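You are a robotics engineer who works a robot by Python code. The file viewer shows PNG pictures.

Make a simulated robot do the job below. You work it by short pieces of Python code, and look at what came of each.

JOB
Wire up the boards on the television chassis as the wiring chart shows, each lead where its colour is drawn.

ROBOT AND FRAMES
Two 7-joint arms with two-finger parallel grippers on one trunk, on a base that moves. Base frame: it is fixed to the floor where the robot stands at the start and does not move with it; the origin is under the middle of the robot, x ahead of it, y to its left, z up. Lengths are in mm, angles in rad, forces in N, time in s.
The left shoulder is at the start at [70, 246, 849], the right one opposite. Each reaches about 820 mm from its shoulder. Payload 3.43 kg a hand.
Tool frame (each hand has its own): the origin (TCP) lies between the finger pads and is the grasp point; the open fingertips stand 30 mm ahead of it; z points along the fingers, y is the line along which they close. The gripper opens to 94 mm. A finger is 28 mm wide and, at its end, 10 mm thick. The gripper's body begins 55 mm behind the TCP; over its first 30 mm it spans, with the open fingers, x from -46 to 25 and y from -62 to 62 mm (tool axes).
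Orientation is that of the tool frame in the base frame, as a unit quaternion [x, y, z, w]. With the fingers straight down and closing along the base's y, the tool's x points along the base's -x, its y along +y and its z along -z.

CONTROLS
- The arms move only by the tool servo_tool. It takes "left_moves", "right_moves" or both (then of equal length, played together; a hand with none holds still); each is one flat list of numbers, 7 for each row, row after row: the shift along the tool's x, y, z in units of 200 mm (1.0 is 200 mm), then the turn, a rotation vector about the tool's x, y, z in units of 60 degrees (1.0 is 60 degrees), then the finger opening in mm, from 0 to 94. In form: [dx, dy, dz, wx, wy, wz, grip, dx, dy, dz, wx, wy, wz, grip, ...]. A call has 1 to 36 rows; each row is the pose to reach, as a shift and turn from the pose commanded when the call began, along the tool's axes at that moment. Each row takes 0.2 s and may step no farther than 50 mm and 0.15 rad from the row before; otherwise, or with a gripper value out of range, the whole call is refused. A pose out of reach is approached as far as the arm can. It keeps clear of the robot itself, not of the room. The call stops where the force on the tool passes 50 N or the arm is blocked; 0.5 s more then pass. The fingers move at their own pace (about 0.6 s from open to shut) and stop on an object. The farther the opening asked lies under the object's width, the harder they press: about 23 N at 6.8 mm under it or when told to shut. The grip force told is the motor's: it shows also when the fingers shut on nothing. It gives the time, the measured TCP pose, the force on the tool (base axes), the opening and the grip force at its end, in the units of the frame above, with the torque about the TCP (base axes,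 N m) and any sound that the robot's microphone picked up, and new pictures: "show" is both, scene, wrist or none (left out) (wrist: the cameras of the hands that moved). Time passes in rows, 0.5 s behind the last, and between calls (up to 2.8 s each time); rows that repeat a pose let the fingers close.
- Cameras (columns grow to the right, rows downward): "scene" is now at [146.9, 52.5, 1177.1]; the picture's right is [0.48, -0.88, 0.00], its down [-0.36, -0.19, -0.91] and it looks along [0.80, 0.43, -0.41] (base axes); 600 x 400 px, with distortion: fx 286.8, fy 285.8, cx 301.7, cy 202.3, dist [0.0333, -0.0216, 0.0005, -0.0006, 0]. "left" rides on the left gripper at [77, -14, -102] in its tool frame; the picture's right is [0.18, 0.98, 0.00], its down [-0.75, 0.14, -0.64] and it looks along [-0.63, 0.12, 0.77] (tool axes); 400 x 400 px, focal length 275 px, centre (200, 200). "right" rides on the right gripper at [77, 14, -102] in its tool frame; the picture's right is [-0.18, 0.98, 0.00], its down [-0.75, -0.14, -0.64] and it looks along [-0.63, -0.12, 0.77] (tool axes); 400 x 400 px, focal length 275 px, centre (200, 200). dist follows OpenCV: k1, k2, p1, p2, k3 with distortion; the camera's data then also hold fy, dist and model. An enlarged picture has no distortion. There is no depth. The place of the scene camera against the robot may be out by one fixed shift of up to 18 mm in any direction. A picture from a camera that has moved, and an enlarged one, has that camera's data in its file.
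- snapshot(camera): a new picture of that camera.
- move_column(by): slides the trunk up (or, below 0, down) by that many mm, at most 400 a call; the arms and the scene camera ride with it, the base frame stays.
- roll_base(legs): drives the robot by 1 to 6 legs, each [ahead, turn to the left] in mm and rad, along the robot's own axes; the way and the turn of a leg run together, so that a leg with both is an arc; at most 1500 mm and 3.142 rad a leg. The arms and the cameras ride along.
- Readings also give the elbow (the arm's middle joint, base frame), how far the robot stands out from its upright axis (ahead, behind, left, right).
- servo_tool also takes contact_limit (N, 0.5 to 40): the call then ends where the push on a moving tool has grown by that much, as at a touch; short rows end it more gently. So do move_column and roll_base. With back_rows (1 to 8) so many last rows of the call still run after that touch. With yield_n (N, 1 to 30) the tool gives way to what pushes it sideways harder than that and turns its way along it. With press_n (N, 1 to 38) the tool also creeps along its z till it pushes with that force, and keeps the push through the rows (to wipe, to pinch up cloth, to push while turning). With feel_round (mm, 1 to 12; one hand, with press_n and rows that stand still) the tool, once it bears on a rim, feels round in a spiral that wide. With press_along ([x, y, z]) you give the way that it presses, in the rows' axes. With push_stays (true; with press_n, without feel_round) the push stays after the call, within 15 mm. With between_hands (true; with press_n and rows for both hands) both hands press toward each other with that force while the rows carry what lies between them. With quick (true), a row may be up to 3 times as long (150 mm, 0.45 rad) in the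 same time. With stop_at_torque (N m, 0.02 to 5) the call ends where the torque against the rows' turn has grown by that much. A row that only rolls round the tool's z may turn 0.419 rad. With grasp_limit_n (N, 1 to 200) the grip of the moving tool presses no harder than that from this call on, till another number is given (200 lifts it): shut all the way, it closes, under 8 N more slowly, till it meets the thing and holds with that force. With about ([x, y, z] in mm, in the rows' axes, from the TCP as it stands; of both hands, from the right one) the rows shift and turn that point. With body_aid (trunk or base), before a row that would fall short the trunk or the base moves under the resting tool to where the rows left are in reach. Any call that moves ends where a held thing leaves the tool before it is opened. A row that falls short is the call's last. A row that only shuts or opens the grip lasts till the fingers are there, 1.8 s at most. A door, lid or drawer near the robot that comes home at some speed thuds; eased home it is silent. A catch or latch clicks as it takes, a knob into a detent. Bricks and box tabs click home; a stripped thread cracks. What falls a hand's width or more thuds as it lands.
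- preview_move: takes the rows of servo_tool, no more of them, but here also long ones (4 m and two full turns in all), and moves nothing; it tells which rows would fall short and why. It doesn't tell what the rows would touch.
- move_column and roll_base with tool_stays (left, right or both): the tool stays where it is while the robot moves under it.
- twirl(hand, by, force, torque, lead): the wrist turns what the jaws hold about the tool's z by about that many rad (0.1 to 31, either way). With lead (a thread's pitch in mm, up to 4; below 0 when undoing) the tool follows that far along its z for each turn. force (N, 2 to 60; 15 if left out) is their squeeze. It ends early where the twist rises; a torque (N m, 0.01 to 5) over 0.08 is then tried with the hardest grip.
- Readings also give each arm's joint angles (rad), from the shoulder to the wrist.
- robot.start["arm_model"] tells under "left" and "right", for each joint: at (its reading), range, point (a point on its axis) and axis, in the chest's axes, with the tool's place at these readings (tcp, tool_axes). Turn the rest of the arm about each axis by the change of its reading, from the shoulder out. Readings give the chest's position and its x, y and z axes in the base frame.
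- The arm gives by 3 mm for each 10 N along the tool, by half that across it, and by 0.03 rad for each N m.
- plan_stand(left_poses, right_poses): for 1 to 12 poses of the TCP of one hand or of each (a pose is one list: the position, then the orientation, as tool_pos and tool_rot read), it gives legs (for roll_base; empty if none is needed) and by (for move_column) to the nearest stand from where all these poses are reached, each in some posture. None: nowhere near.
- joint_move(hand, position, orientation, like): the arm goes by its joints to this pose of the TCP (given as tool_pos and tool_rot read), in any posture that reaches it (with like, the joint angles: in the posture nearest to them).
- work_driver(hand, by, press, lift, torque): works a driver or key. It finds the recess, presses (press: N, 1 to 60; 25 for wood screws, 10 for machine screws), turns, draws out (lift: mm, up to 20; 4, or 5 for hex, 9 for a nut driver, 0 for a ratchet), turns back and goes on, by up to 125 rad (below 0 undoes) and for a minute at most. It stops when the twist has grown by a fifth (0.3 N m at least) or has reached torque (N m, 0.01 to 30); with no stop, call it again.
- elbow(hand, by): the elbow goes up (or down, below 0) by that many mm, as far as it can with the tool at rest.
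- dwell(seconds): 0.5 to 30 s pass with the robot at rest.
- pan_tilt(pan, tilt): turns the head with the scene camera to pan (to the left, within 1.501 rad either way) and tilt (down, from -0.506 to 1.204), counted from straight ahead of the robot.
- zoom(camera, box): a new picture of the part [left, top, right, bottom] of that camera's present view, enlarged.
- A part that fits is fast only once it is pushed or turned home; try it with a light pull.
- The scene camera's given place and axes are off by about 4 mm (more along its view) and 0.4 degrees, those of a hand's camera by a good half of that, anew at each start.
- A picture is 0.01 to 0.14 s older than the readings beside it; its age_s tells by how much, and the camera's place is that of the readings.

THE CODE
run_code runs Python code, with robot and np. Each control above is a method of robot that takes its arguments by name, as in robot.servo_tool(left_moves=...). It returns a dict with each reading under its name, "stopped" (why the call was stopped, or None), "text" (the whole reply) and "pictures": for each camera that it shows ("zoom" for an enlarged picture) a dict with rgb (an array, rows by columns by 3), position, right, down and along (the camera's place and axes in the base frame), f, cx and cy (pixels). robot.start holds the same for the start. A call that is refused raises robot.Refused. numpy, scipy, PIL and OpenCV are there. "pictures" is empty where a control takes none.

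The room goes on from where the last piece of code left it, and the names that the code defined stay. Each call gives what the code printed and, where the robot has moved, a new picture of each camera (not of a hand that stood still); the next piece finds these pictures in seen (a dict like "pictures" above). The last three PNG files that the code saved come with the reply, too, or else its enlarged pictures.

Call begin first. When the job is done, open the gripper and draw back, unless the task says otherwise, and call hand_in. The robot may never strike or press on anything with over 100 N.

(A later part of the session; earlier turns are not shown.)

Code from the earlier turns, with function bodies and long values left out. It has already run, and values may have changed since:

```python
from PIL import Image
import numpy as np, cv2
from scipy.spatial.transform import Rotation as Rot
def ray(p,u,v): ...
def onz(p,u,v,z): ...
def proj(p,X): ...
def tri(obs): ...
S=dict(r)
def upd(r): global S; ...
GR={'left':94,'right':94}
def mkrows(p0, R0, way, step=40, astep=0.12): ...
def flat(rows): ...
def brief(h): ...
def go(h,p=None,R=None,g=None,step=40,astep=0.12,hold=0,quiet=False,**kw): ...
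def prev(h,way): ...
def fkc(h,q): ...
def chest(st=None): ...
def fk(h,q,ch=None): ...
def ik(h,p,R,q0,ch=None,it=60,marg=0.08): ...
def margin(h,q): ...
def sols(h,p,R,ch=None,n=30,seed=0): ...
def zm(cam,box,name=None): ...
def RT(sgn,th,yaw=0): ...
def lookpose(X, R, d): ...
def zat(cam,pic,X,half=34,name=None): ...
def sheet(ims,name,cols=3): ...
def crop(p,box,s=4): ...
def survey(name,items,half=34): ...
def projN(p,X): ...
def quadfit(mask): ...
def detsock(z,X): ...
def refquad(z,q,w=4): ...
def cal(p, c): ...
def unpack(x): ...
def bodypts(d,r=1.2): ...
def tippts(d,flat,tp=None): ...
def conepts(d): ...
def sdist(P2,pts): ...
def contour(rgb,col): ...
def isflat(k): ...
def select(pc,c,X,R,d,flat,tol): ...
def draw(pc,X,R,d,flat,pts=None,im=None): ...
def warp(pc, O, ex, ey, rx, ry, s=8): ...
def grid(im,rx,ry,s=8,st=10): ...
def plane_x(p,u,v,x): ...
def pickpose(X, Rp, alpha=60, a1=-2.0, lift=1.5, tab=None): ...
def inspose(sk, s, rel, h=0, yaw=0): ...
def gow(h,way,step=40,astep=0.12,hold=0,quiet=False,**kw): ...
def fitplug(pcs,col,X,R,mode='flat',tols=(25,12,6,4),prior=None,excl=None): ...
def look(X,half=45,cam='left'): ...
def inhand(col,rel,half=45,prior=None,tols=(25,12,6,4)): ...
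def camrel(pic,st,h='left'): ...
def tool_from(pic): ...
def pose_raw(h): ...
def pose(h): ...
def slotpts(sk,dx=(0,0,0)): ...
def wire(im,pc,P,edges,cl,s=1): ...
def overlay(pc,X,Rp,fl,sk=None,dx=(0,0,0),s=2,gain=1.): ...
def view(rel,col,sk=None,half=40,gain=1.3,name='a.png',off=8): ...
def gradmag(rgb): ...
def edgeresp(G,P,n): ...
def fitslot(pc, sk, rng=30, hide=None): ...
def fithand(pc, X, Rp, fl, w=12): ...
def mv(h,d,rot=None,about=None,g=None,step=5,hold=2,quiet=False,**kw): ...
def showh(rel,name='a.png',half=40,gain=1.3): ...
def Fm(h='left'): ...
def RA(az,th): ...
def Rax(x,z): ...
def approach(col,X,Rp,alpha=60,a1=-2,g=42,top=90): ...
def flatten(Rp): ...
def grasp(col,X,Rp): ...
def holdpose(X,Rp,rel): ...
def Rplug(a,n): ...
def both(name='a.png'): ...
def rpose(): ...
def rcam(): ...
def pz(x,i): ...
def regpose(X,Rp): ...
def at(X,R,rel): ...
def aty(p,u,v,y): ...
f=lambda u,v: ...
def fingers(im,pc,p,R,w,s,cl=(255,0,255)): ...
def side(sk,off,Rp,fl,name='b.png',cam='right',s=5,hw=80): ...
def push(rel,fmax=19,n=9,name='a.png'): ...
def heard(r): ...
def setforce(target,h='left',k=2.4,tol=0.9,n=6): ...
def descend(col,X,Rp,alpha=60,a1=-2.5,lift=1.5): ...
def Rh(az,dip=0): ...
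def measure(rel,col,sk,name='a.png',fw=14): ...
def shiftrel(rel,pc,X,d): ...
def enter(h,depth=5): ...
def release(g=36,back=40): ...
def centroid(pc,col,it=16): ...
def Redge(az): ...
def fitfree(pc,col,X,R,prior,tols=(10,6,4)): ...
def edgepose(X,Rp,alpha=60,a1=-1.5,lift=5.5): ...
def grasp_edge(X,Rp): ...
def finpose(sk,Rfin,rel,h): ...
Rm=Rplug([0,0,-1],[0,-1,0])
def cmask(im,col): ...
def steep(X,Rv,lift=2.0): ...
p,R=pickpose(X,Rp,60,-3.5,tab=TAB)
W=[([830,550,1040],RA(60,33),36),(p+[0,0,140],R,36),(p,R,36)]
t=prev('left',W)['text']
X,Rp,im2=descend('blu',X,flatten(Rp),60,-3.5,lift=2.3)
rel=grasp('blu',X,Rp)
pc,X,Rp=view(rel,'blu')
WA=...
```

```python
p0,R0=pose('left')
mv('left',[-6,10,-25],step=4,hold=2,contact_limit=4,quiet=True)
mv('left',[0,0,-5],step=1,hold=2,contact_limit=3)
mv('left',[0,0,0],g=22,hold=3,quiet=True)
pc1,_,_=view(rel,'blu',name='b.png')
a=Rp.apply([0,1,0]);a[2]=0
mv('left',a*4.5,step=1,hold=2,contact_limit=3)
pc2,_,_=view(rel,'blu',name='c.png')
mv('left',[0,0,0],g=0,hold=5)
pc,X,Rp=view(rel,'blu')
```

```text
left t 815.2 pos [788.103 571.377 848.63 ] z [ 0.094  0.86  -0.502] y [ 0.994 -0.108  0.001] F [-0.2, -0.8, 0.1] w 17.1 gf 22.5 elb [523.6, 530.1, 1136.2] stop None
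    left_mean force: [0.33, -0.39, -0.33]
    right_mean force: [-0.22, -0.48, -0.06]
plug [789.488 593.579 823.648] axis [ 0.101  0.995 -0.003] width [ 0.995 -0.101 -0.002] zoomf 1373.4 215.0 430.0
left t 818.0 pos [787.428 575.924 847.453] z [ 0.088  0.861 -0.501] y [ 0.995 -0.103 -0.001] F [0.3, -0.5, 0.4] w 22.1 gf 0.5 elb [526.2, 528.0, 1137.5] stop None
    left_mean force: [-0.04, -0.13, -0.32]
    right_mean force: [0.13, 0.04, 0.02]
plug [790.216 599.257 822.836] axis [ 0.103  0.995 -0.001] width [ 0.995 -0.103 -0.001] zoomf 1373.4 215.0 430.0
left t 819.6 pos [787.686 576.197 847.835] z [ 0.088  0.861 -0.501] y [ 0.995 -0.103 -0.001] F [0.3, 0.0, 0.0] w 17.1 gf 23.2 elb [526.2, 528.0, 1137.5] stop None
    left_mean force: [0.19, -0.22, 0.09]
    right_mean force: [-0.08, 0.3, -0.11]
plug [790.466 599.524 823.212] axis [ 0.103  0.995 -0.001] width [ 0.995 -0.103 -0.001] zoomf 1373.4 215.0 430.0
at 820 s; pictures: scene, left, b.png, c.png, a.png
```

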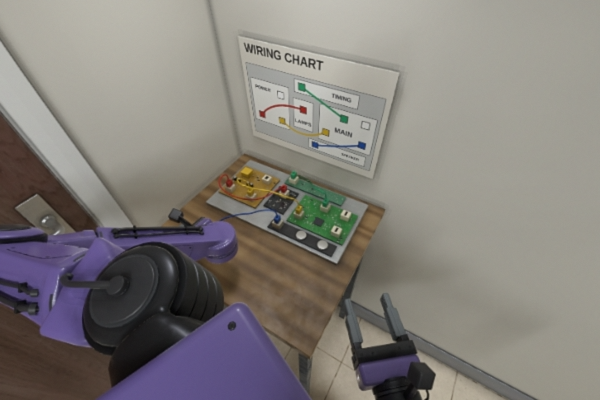

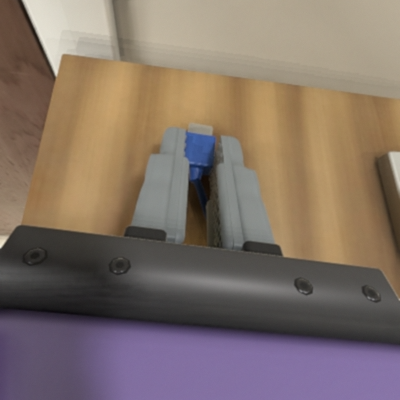

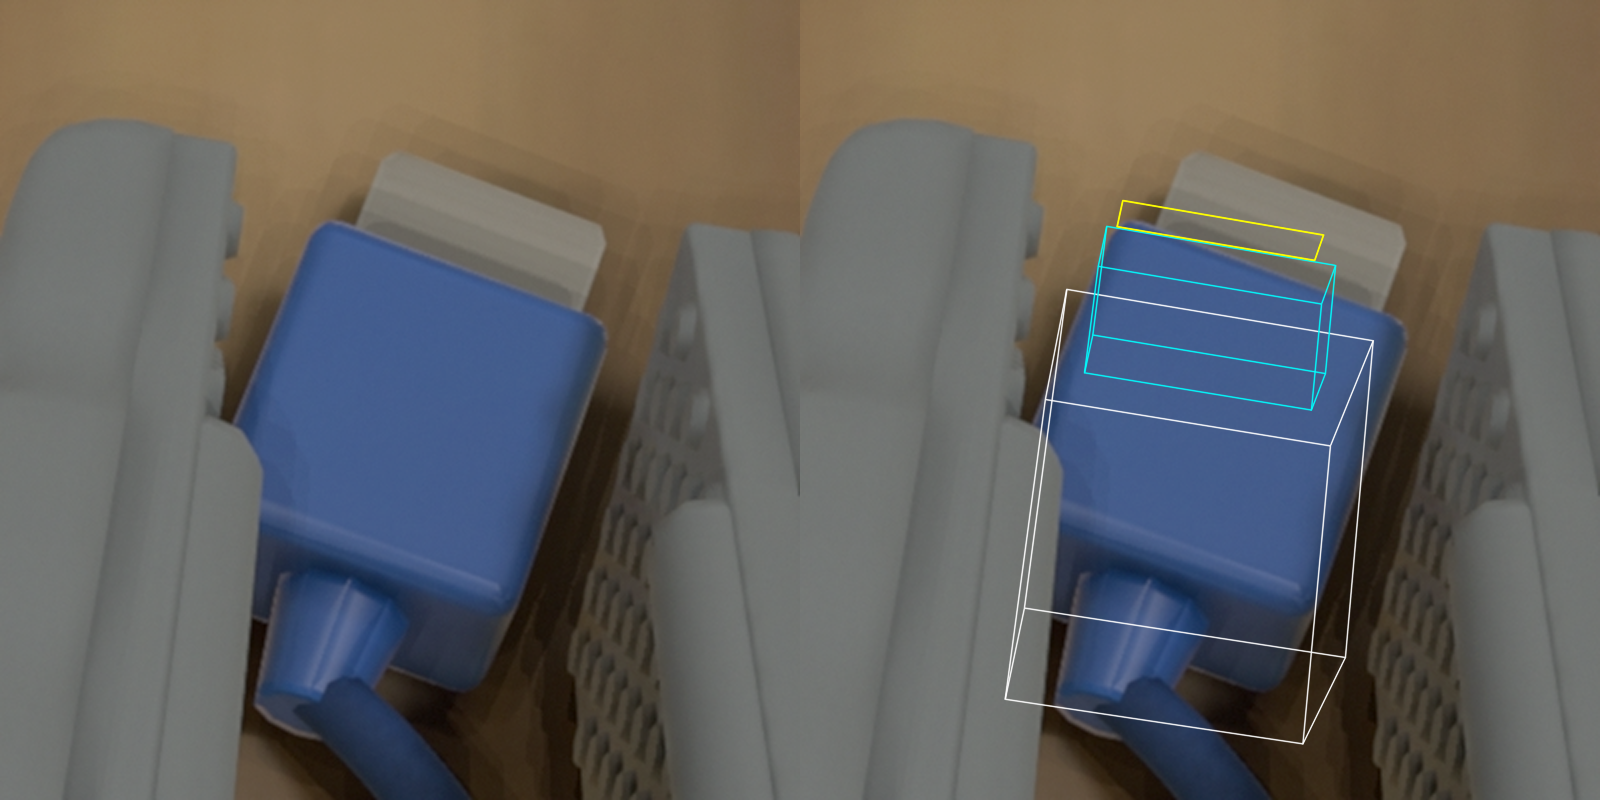

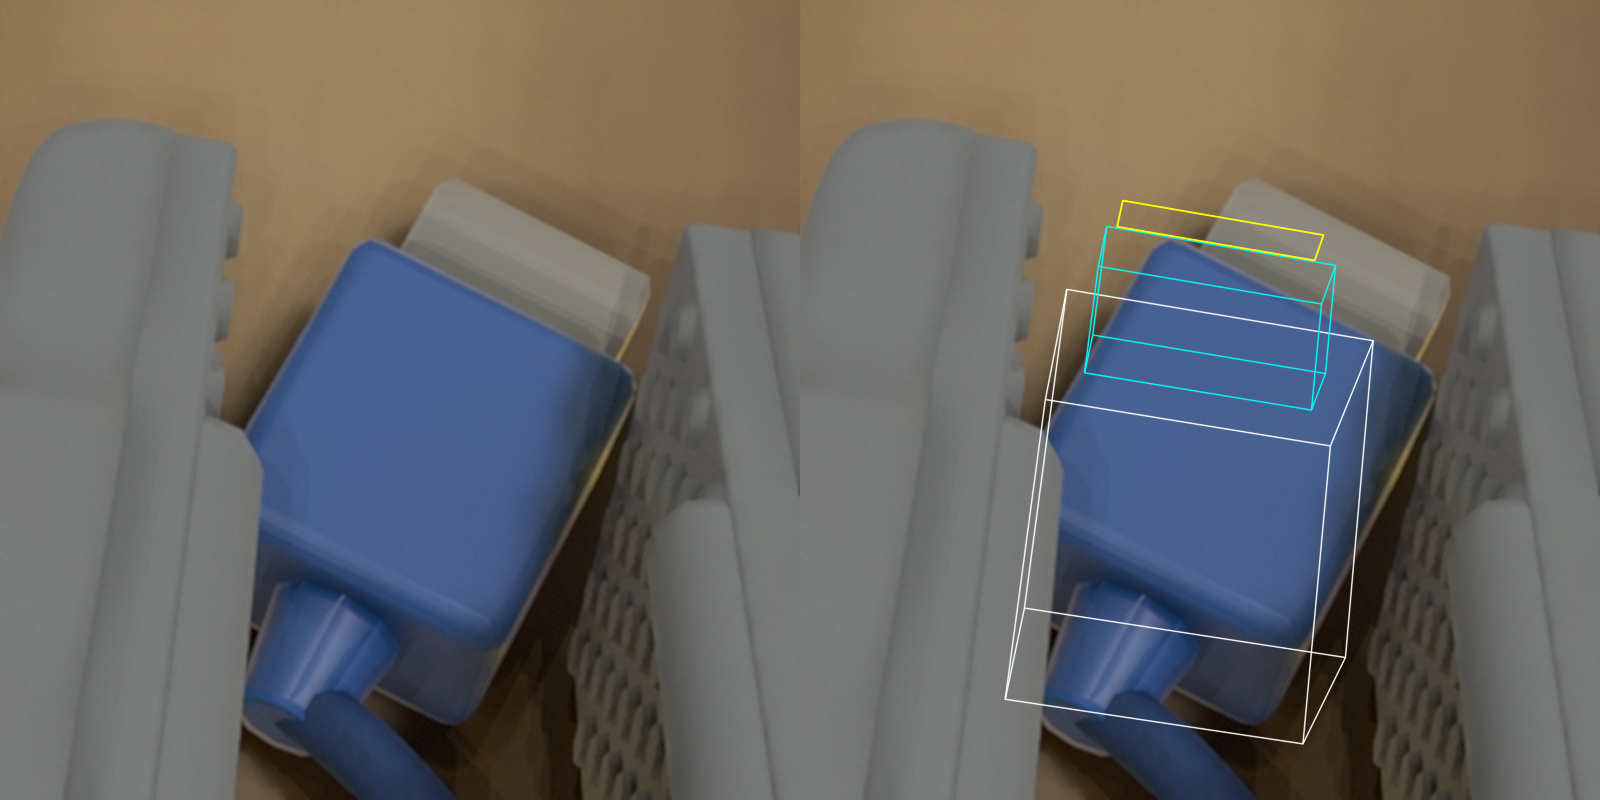

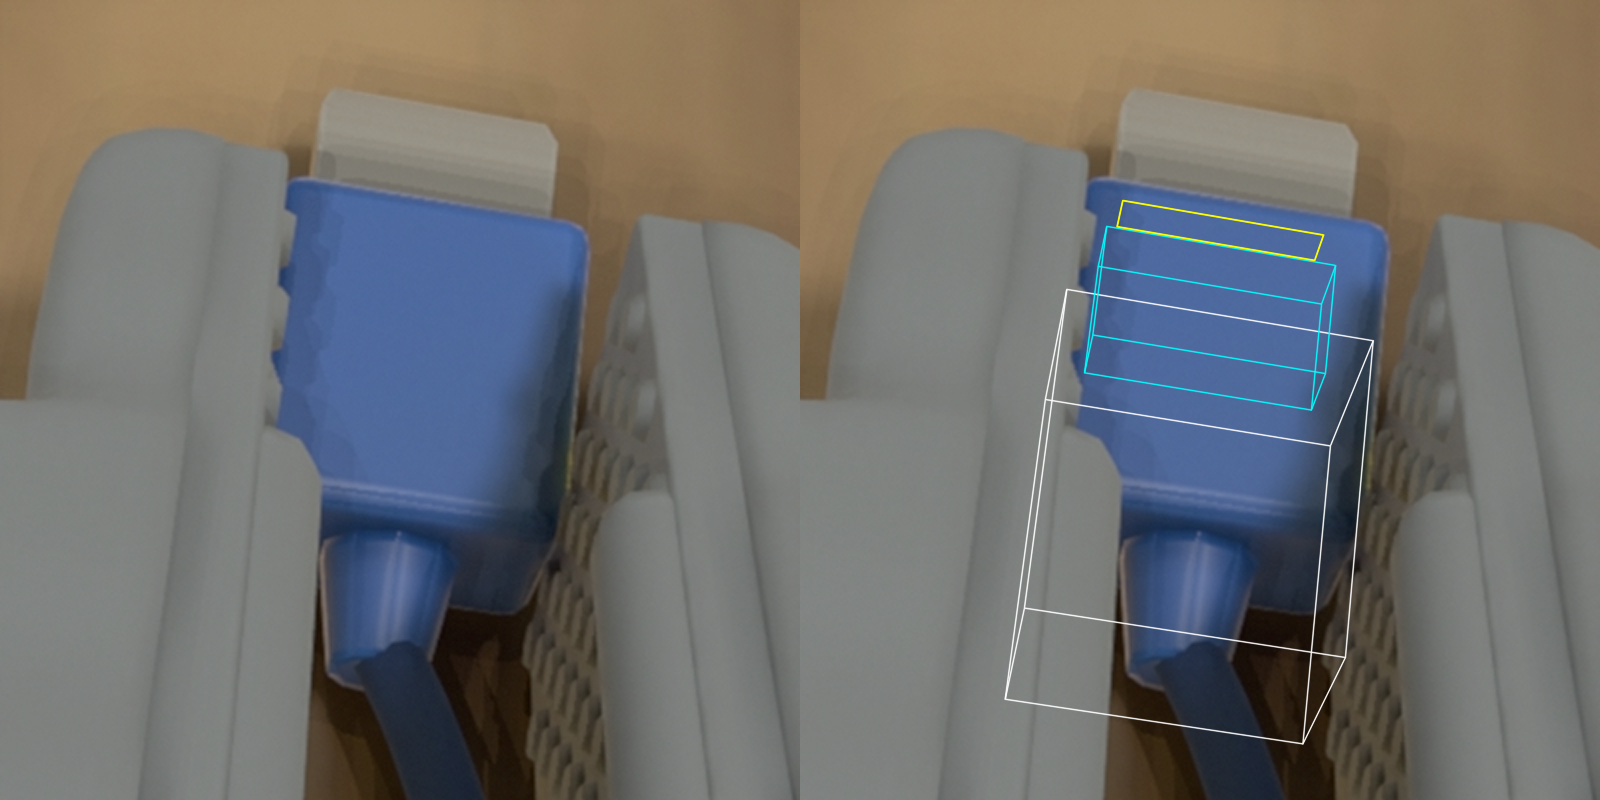

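```python
p0,R0=pose('left');Xc=p0+R0.apply([-9.5,0.9,32.7])+R0.apply(rel[1].apply([0,5,0]));Xc[2]=826.6;print(Xc)
mv('left',[0,0,3],step=1.5,hold=1,quiet=True)
mv('left',np.array([783,613,826.6])-Xc,rot=[0,0,np.radians(24)],about=Xc,step=3,hold=3,contact_limit=3)
pc,X,Rp=view(rel,'blu')
z=look(np.array([860,480,860.]),110,'right');Image.fromarray(z['rgb']).resize((800,800)).save('b.png')
```

```text
[791.482 604.494 826.6  ]
left t 823.0 pos [790.653 584.59  851.456] z [-0.267  0.823 -0.501] y [0.951 0.309 0.001] F [0.4, -0.1, -0.3] w 17.1 gf 23.1 elb [581.1, 534.6, 1129.5] stop None
    left_mean force: [-0.03, -0.59, -0.09]
    right_mean force: [0.0, 0.05, -0.32]
plug [783.797 607.058 826.832] axis [-0.309  0.951 -0.001] width [0.951 0.309 0.001] zoomf 1373.4 215.0 430.0
at 823 s; pictures: scene, left, a.png, b.png
```

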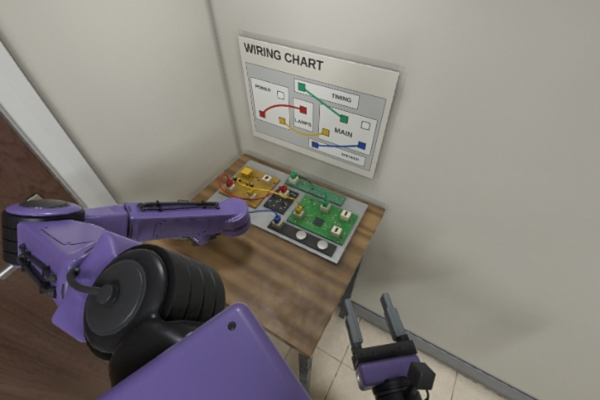

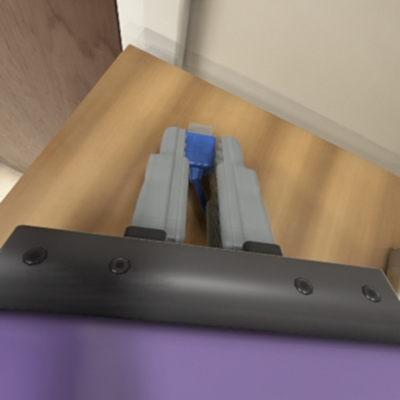

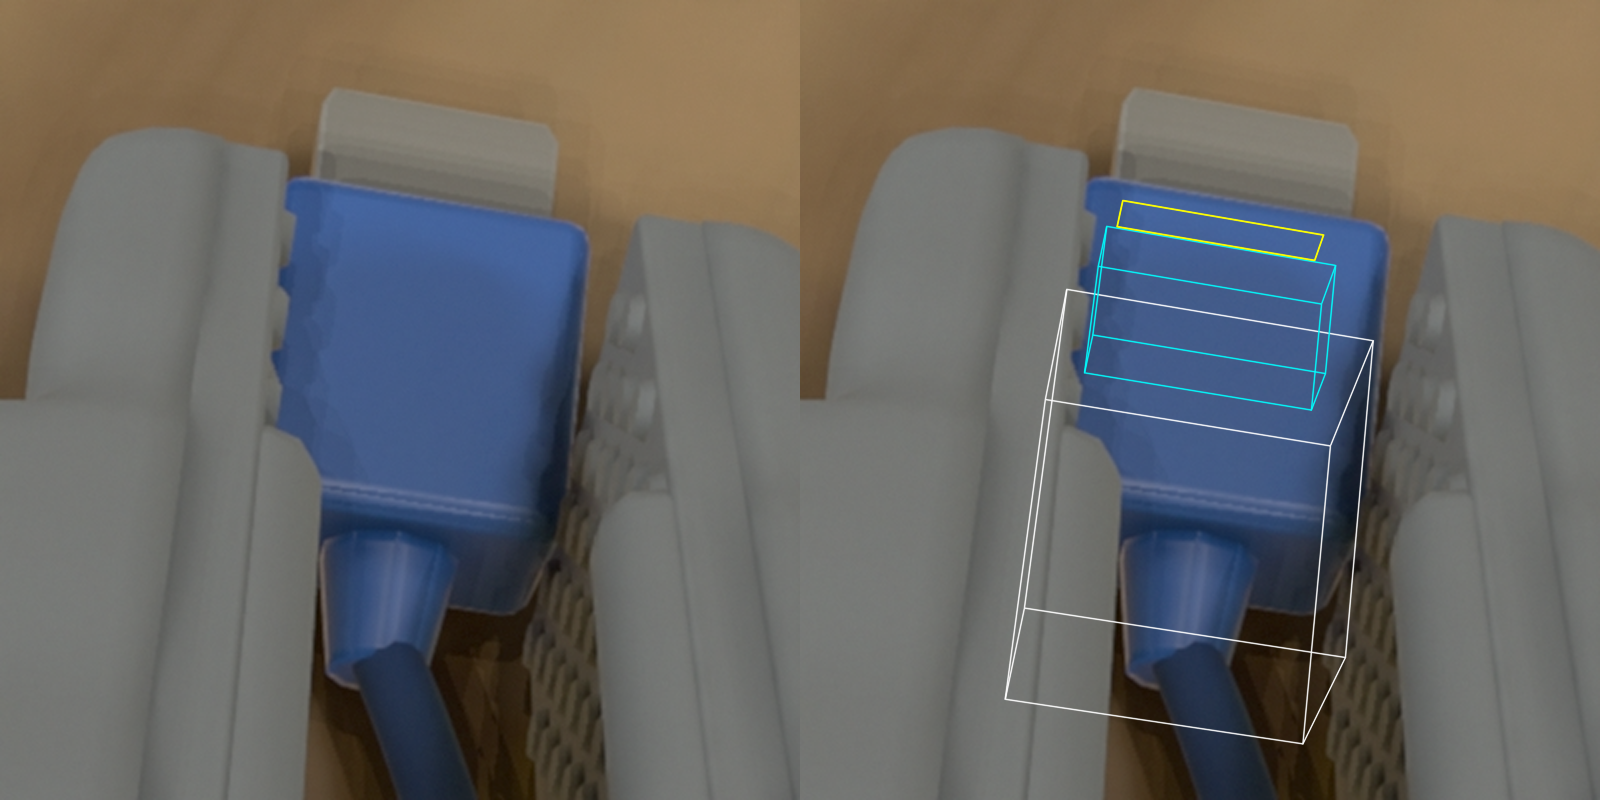

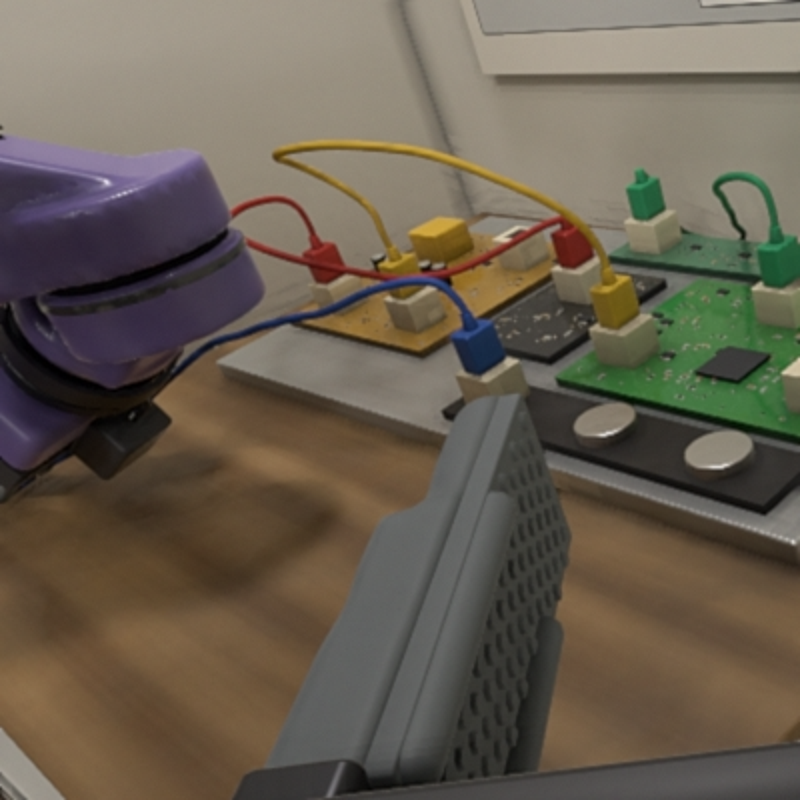

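```python
mv('left',[0,0,-3.2],step=1,hold=2,contact_limit=3)
mv('left',[0,0,0],g=40,hold=4,quiet=True)
pc,X,Rp=view(rel,'blu',half=50)
u,v=centroid(pc,'blu');X=onz(pc,u,v,826.6)
X,Rp,ims,x,e=fitplug([pc],'blu',X,flatten(Rp),prior=[20,20,2,.05,.05,.5]);a=Rp.apply([0,1,0]);az=np.degrees(np.arctan2(a[1],a[0]));p0,R0=pose('left');print(X,az,e,R0.inv().apply(X-p0),Rp.apply([0,0,1]))
Image.fromarray(ims[0]).save('c.png')
z=look(np.array([830,500,850.]),60,'right');Image.fromarray(z['rgb']).resize((800,800)).save('b.png')
```

```text
left t 824.4 pos [790.834 584.167 848.087] z [-0.267  0.823 -0.501] y [0.951 0.309 0.003] F [-0.4, -0.6, 0.8] w 17.1 gf 22.9 elb [582.7, 536.4, 1128.5] stop None
    left_mean force: [0.08, -0.46, -0.17]
    right_mean force: [0.16, -0.21, 0.06]
plug [784.179 606.824 823.255] axis [-0.309  0.951 -0.001] width [0.951 0.309 0.002] zoomf 1098.7 212.0 384.0
[786.84  610.231 822.511] 121.93463264400924 1.2177132504104178 [-8.977  3.983 35.134] [-0.16  -0.081  0.984]
at 826 s; pictures: scene, left, a.png, c.png, b.png
```

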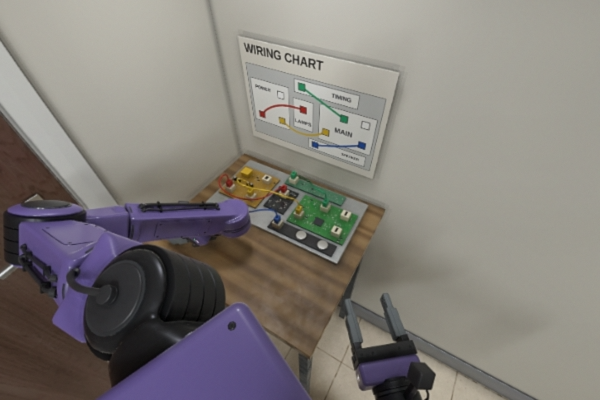

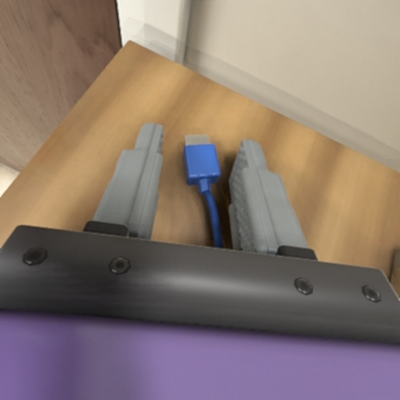

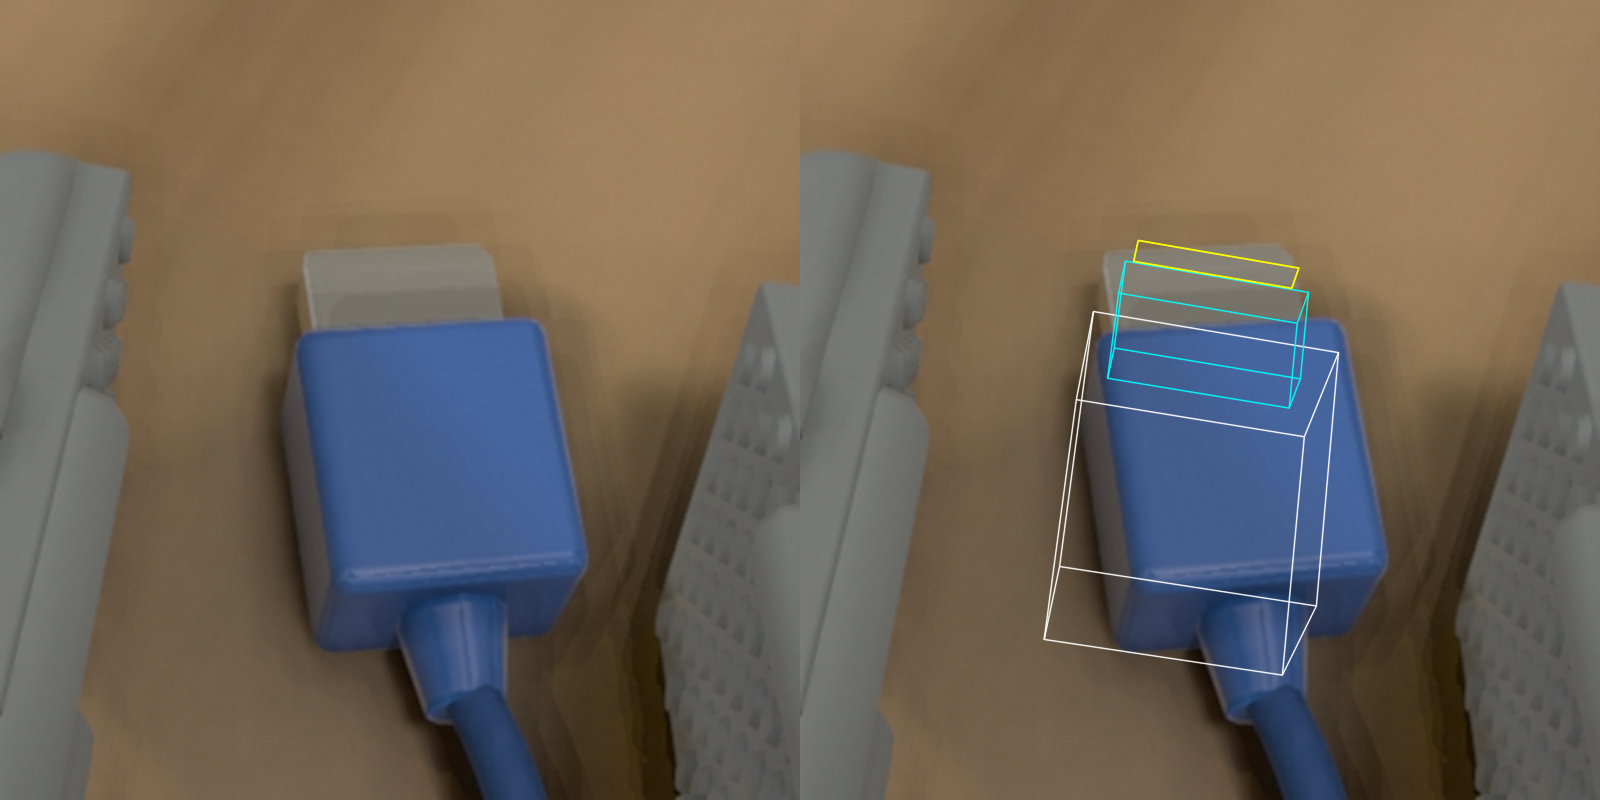

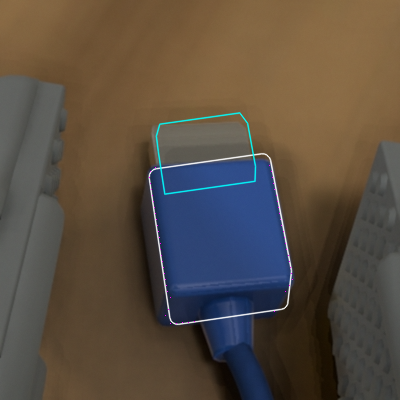

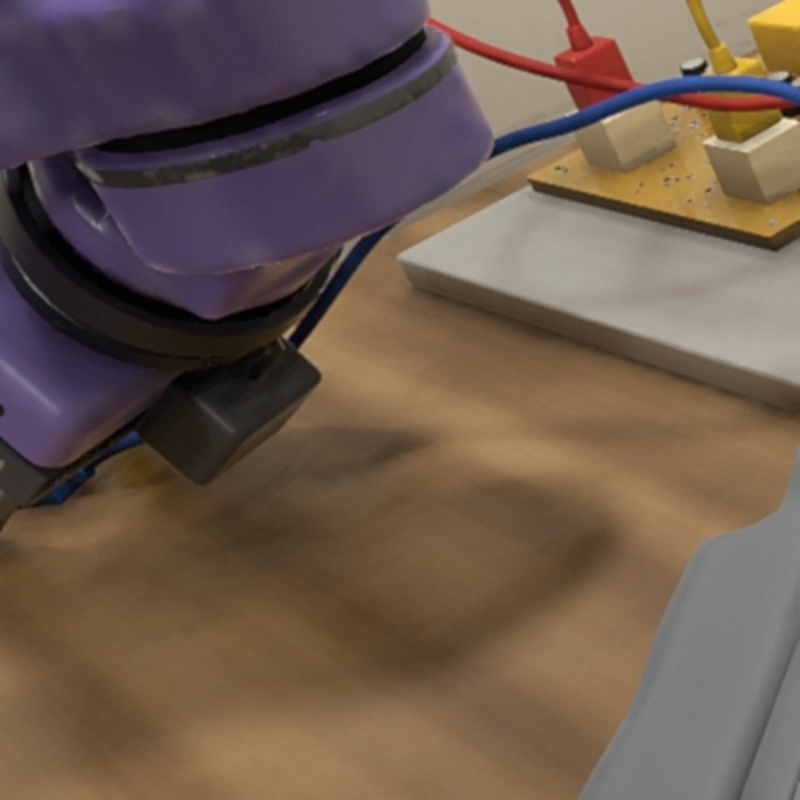

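```python
p0,R0=pose('left');yt=R0.apply([0,1,0]);a=np.cross([0,0,1],yt)
mv('left',yt*3.5+a*2.0,rot=[0,0,np.radians(5)],about=np.array([787,608,826.6]),step=1,hold=3,contact_limit=3)
pc,X,Rp=view(rel,'blu',name='b.png')
mv('left',[0,0,0],g=22,hold=2,quiet=True);mv('left',[0,0,0],g=0,hold=4)
pc,X,Rp=view(rel,'blu')
```

```text
left t 827.8 pos [794.846 587.143 847.46 ] z [-0.337  0.797 -0.501] y [0.921 0.391 0.001] F [0.2, 0.4, 0.3] w 40.0 gf 0.0 elb [595.7, 532.9, 1128.9] stop None
    left_mean force: [-0.4, -0.1, -0.3]
    right_mean force: [0.06, 0.02, 0.16]
plug [786.072 608.931 822.832] axis [-0.391  0.921 -0.001] width [0.921 0.391 0.001] zoomf 1373.4 215.0 430.0
left t 830.2 pos [794.475 587.545 848.715] z [-0.337  0.796 -0.502] y [0.921 0.39  0.001] F [0.6, 0.5, -1.1] w 17.0 gf 23.1 elb [595.7, 530.9, 1126.3] stop None
    left_mean force: [-0.11, 0.03, -0.12]
    right_mean force: [-0.14, -0.03, 0.0]
plug [785.71  609.313 824.068] axis [-0.39   0.921 -0.002] width [0.921 0.39  0.001] zoomf 1373.4 215.0 430.0
at 830 s; pictures: scene, left, b.png, a.png
```

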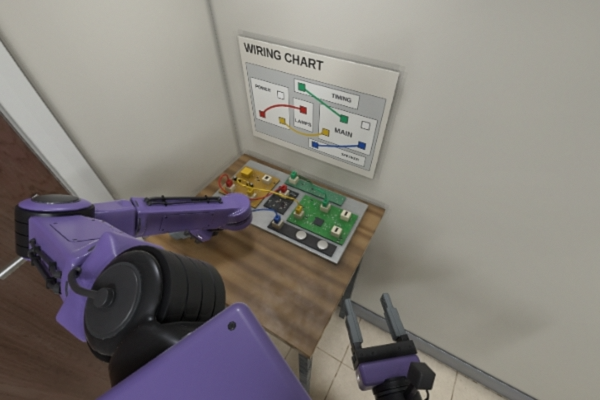

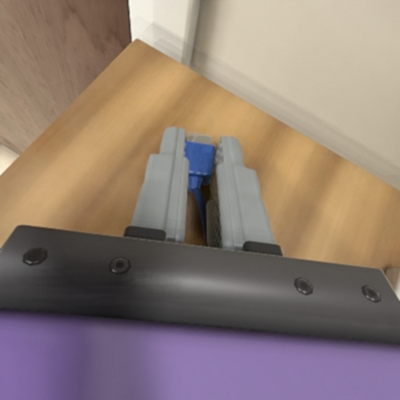

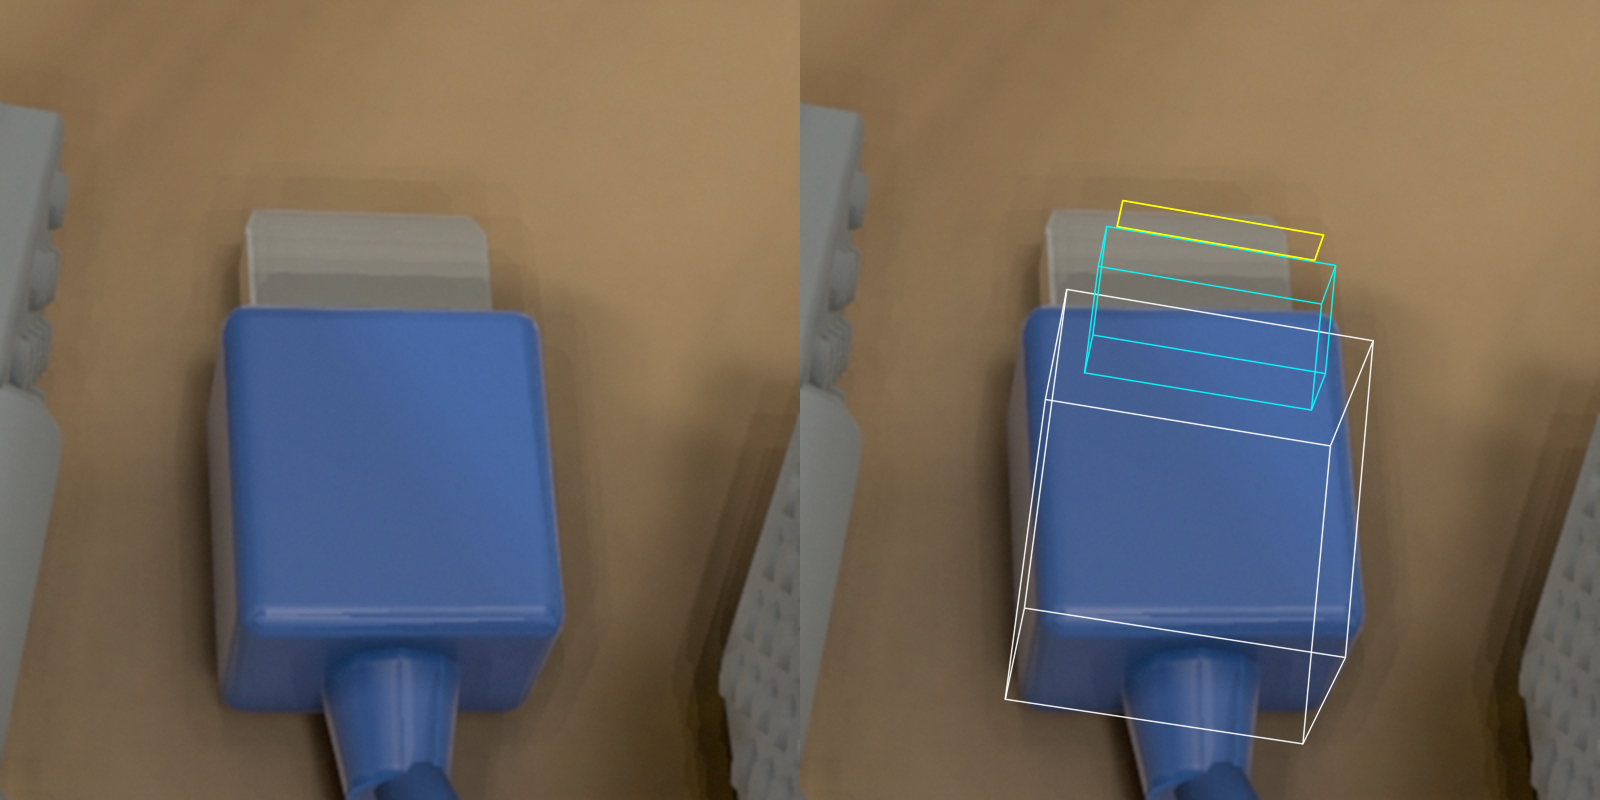

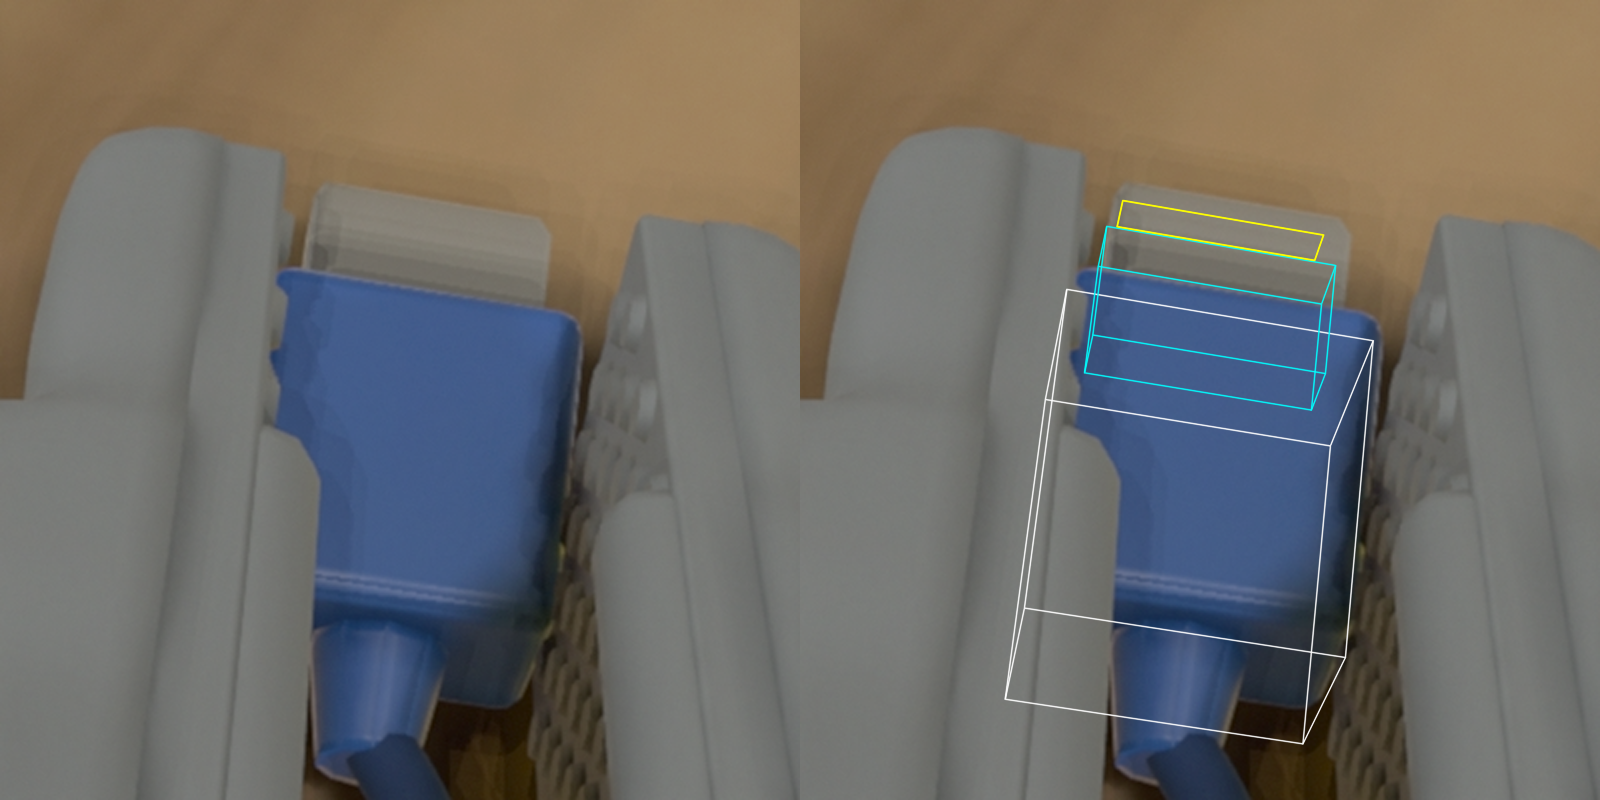

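```python
rel_flat=rel[1]
rel=(np.array([-6.6,1.0,29.6]),rel_flat*Rot.from_rotvec([-np.radians(2.5),0,0]))
WA=[([808,555,890],RA(105,58),0),([822,520,960],RA(88,52),0),([850,470,1020],RA(70,38),0),([885,430,1035],RA(35,25),0),([905,400,1035],RA(0,15),0)]
t=prev('left',WA)['text'];print(t)
if 'every' in t:
    gow('left',[w[:2] for w in WA[:2]],step=8,astep=0.05,hold=1,contact_limit=4)
    if not S['stopped']:
        gow('left',[w[:2] for w in WA[2:]],step=12,astep=0.07,hold=2,contact_limit=4)
pc,X,Rp=view(rel,'blu')
z=look(np.array([910,400,950.]),130,'right');Image.fromarray(z['rgb']).resize((800,800)).save('b.png')
```

```text
every row is in reach
left t 836.0 pos [822.33  520.891 959.97 ] z [ 0.025  0.788 -0.615] y [ 1.    -0.03   0.002] F [-0.4, -0.1, 0.3] w 17.0 gf 23.2 elb [538.0, 536.6, 1159.1] stop None
left t 844.1 pos [ 905.218  399.747 1034.35 ] z [ 0.264 -0.004 -0.965] y [-0.002 -1.     0.004] F [-0.3, 0.1, -0.6] w 17.0 gf 22.8 elb [558.4, 532.8, 1130.9] stop None
plug [ 906.662  398.624 1004.062] axis [ 0.68  -0.005 -0.733] width [-0.002 -1.     0.004] zoomf 1373.4 205.0 435.0
at 844 s; pictures: scene, left, a.png, b.png
```

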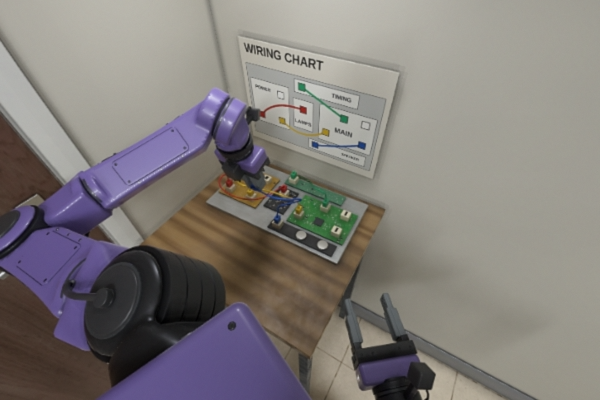

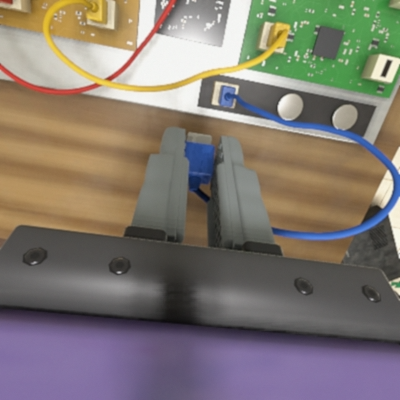

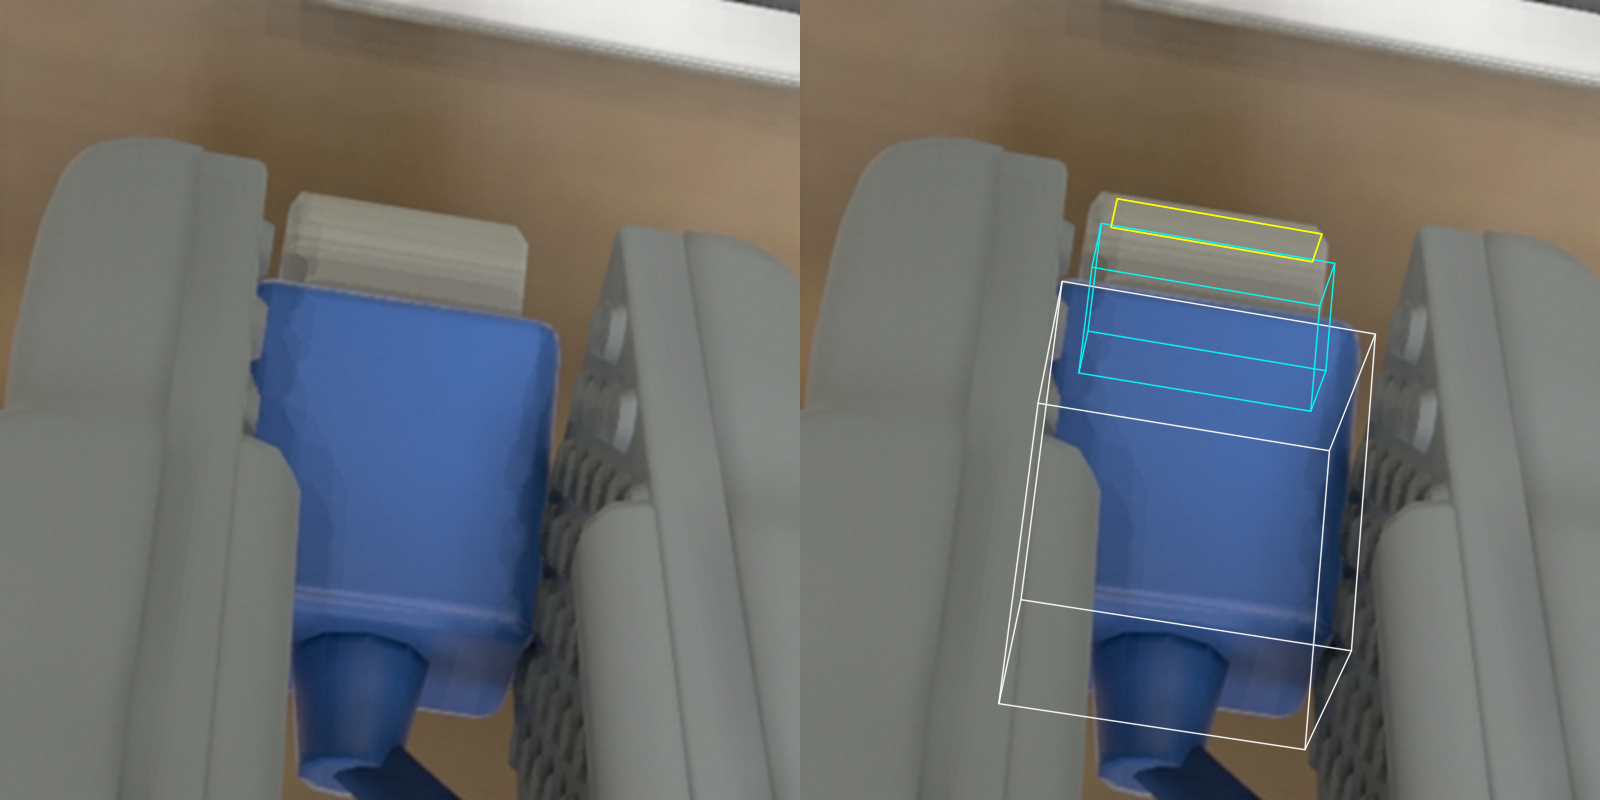

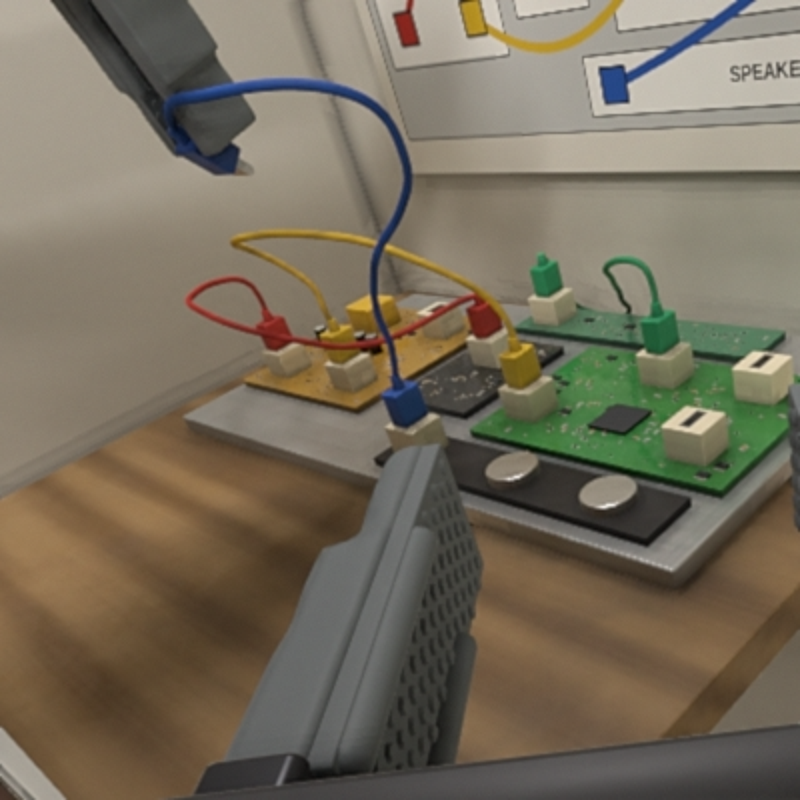

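```python
rel=(np.array([-6.6,0.55,29.9]),rel[1])
p0,R0=pose('left');X=p0+R0.apply(rel[0]);Rp=R0*rel[1]
z=look(X,35,'right');im=overlay(z,X,Rp,True,None,s=2,gain=1.3);print(im.shape);Image.fromarray(im).save('a.png')
```

```text
(800, 1600, 3)
at 844 s; pictures: a.png
```

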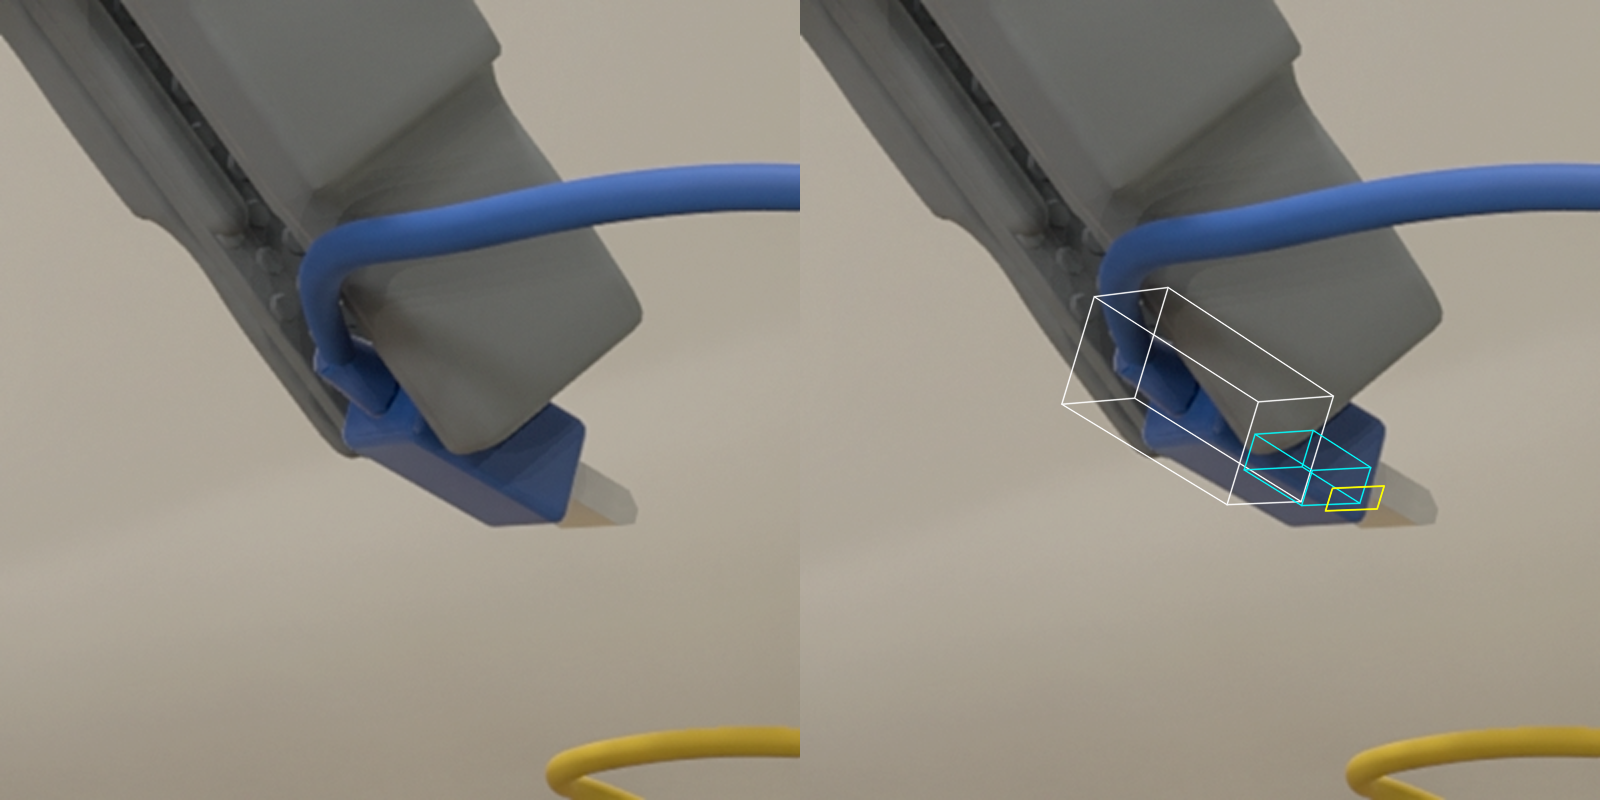

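```python
im=z['rgb'].astype(float);B=im[...,2]-im[...,0]
pts=[]
for u in range(180,240):
    col_=B[205:275,u];i=np.where((col_[:-1]>8)&(col_[1:]<=8))[0]
    if len(i): i=i[-1];pts.append((u,205+i+(col_[i]-8)/(col_[i]-col_[i+1])))
pts=np.array(pts);k=np.polyfit(pts[:,0],pts[:,1],1);print('edge angle',np.degrees(np.arctan(k[0])),np.std(np.polyval(k,pts[:,0])-pts[:,1]))
for pit in (0,1.25,2.5,4):
    Rq=R0*rel_flat*Rot.from_rotvec([-np.radians(pit),0,0]);Xq=X+np.array([5,-3,-1.5])
    q=projN(z,Xq+Rq.apply([[-9,-10,-6.5],[-9,10,-6.5]]));d=q[1]-q[0];print(pit,np.degrees(np.arctan2(d[1],d[0])),q)
```

```text
edge angle 29.296165879030557 0.28153179383180965
0 29.476928547424485 [[160.44  205.275]
 [241.142 250.892]]
1.25 30.576740677516693 [[160.085 204.017]
 [240.362 251.449]]
2.5 31.664990840269876 [[159.753 202.757]
 [239.567 251.984]]
4 32.95623028004655 [[159.386 201.243]
 [238.593 252.595]]
at 844 s; pictures: none, as the robot has not moved
```

```python
rel=(np.array([-6.6,0.55,29.6]),rel_flat*Rot.from_rotvec([-np.radians(0.3),0,0]))
pf,Rf=finpose('M_blu',Rm,rel,32);print(pf)
WB=[([945,345,1030],RA(-45,6),0),([985,270,1010],RA(-85,-8),0),([993,215,975],RA(-90,-25),0),(pf+[0,0,30],Rf,0)]
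t=prev('left',WB+[(pf+[0,0,-25],Rf,0)])['text'];print(t)
if 'every' in t:
    gow('left',[w[:2] for w in WB[:2]],step=12,astep=0.07,hold=1,contact_limit=4)
    if not S['stopped']:
        gow('left',[w[:2] for w in WB[2:]],step=10,astep=0.06,hold=2,contact_limit=4)
print(prev('right',[([790,110,930],Rh(25),60)])['text'])
```

```text
[992.534 194.577 913.178]
every row is in reach
left t 850.8 pos [ 985.902  269.77  1008.771] z [-0.02   0.134 -0.991] y [-0.996 -0.091  0.008] F [0.4, 0.9, 0.0] w 17.0 gf 23.3 elb [752.2, 480.9, 1218.9] stop None
left t 855.5 pos [992.002 195.645 943.77 ] z [ 0.002  0.5   -0.866] y [-1.     0.004 -0.   ] F [0.5, -0.3, 0.2] w 17.0 gf 23.4 elb [837.7, 375.5, 1230.7] stop None
every row is in reach
at 856 s; pictures: scene, left
```

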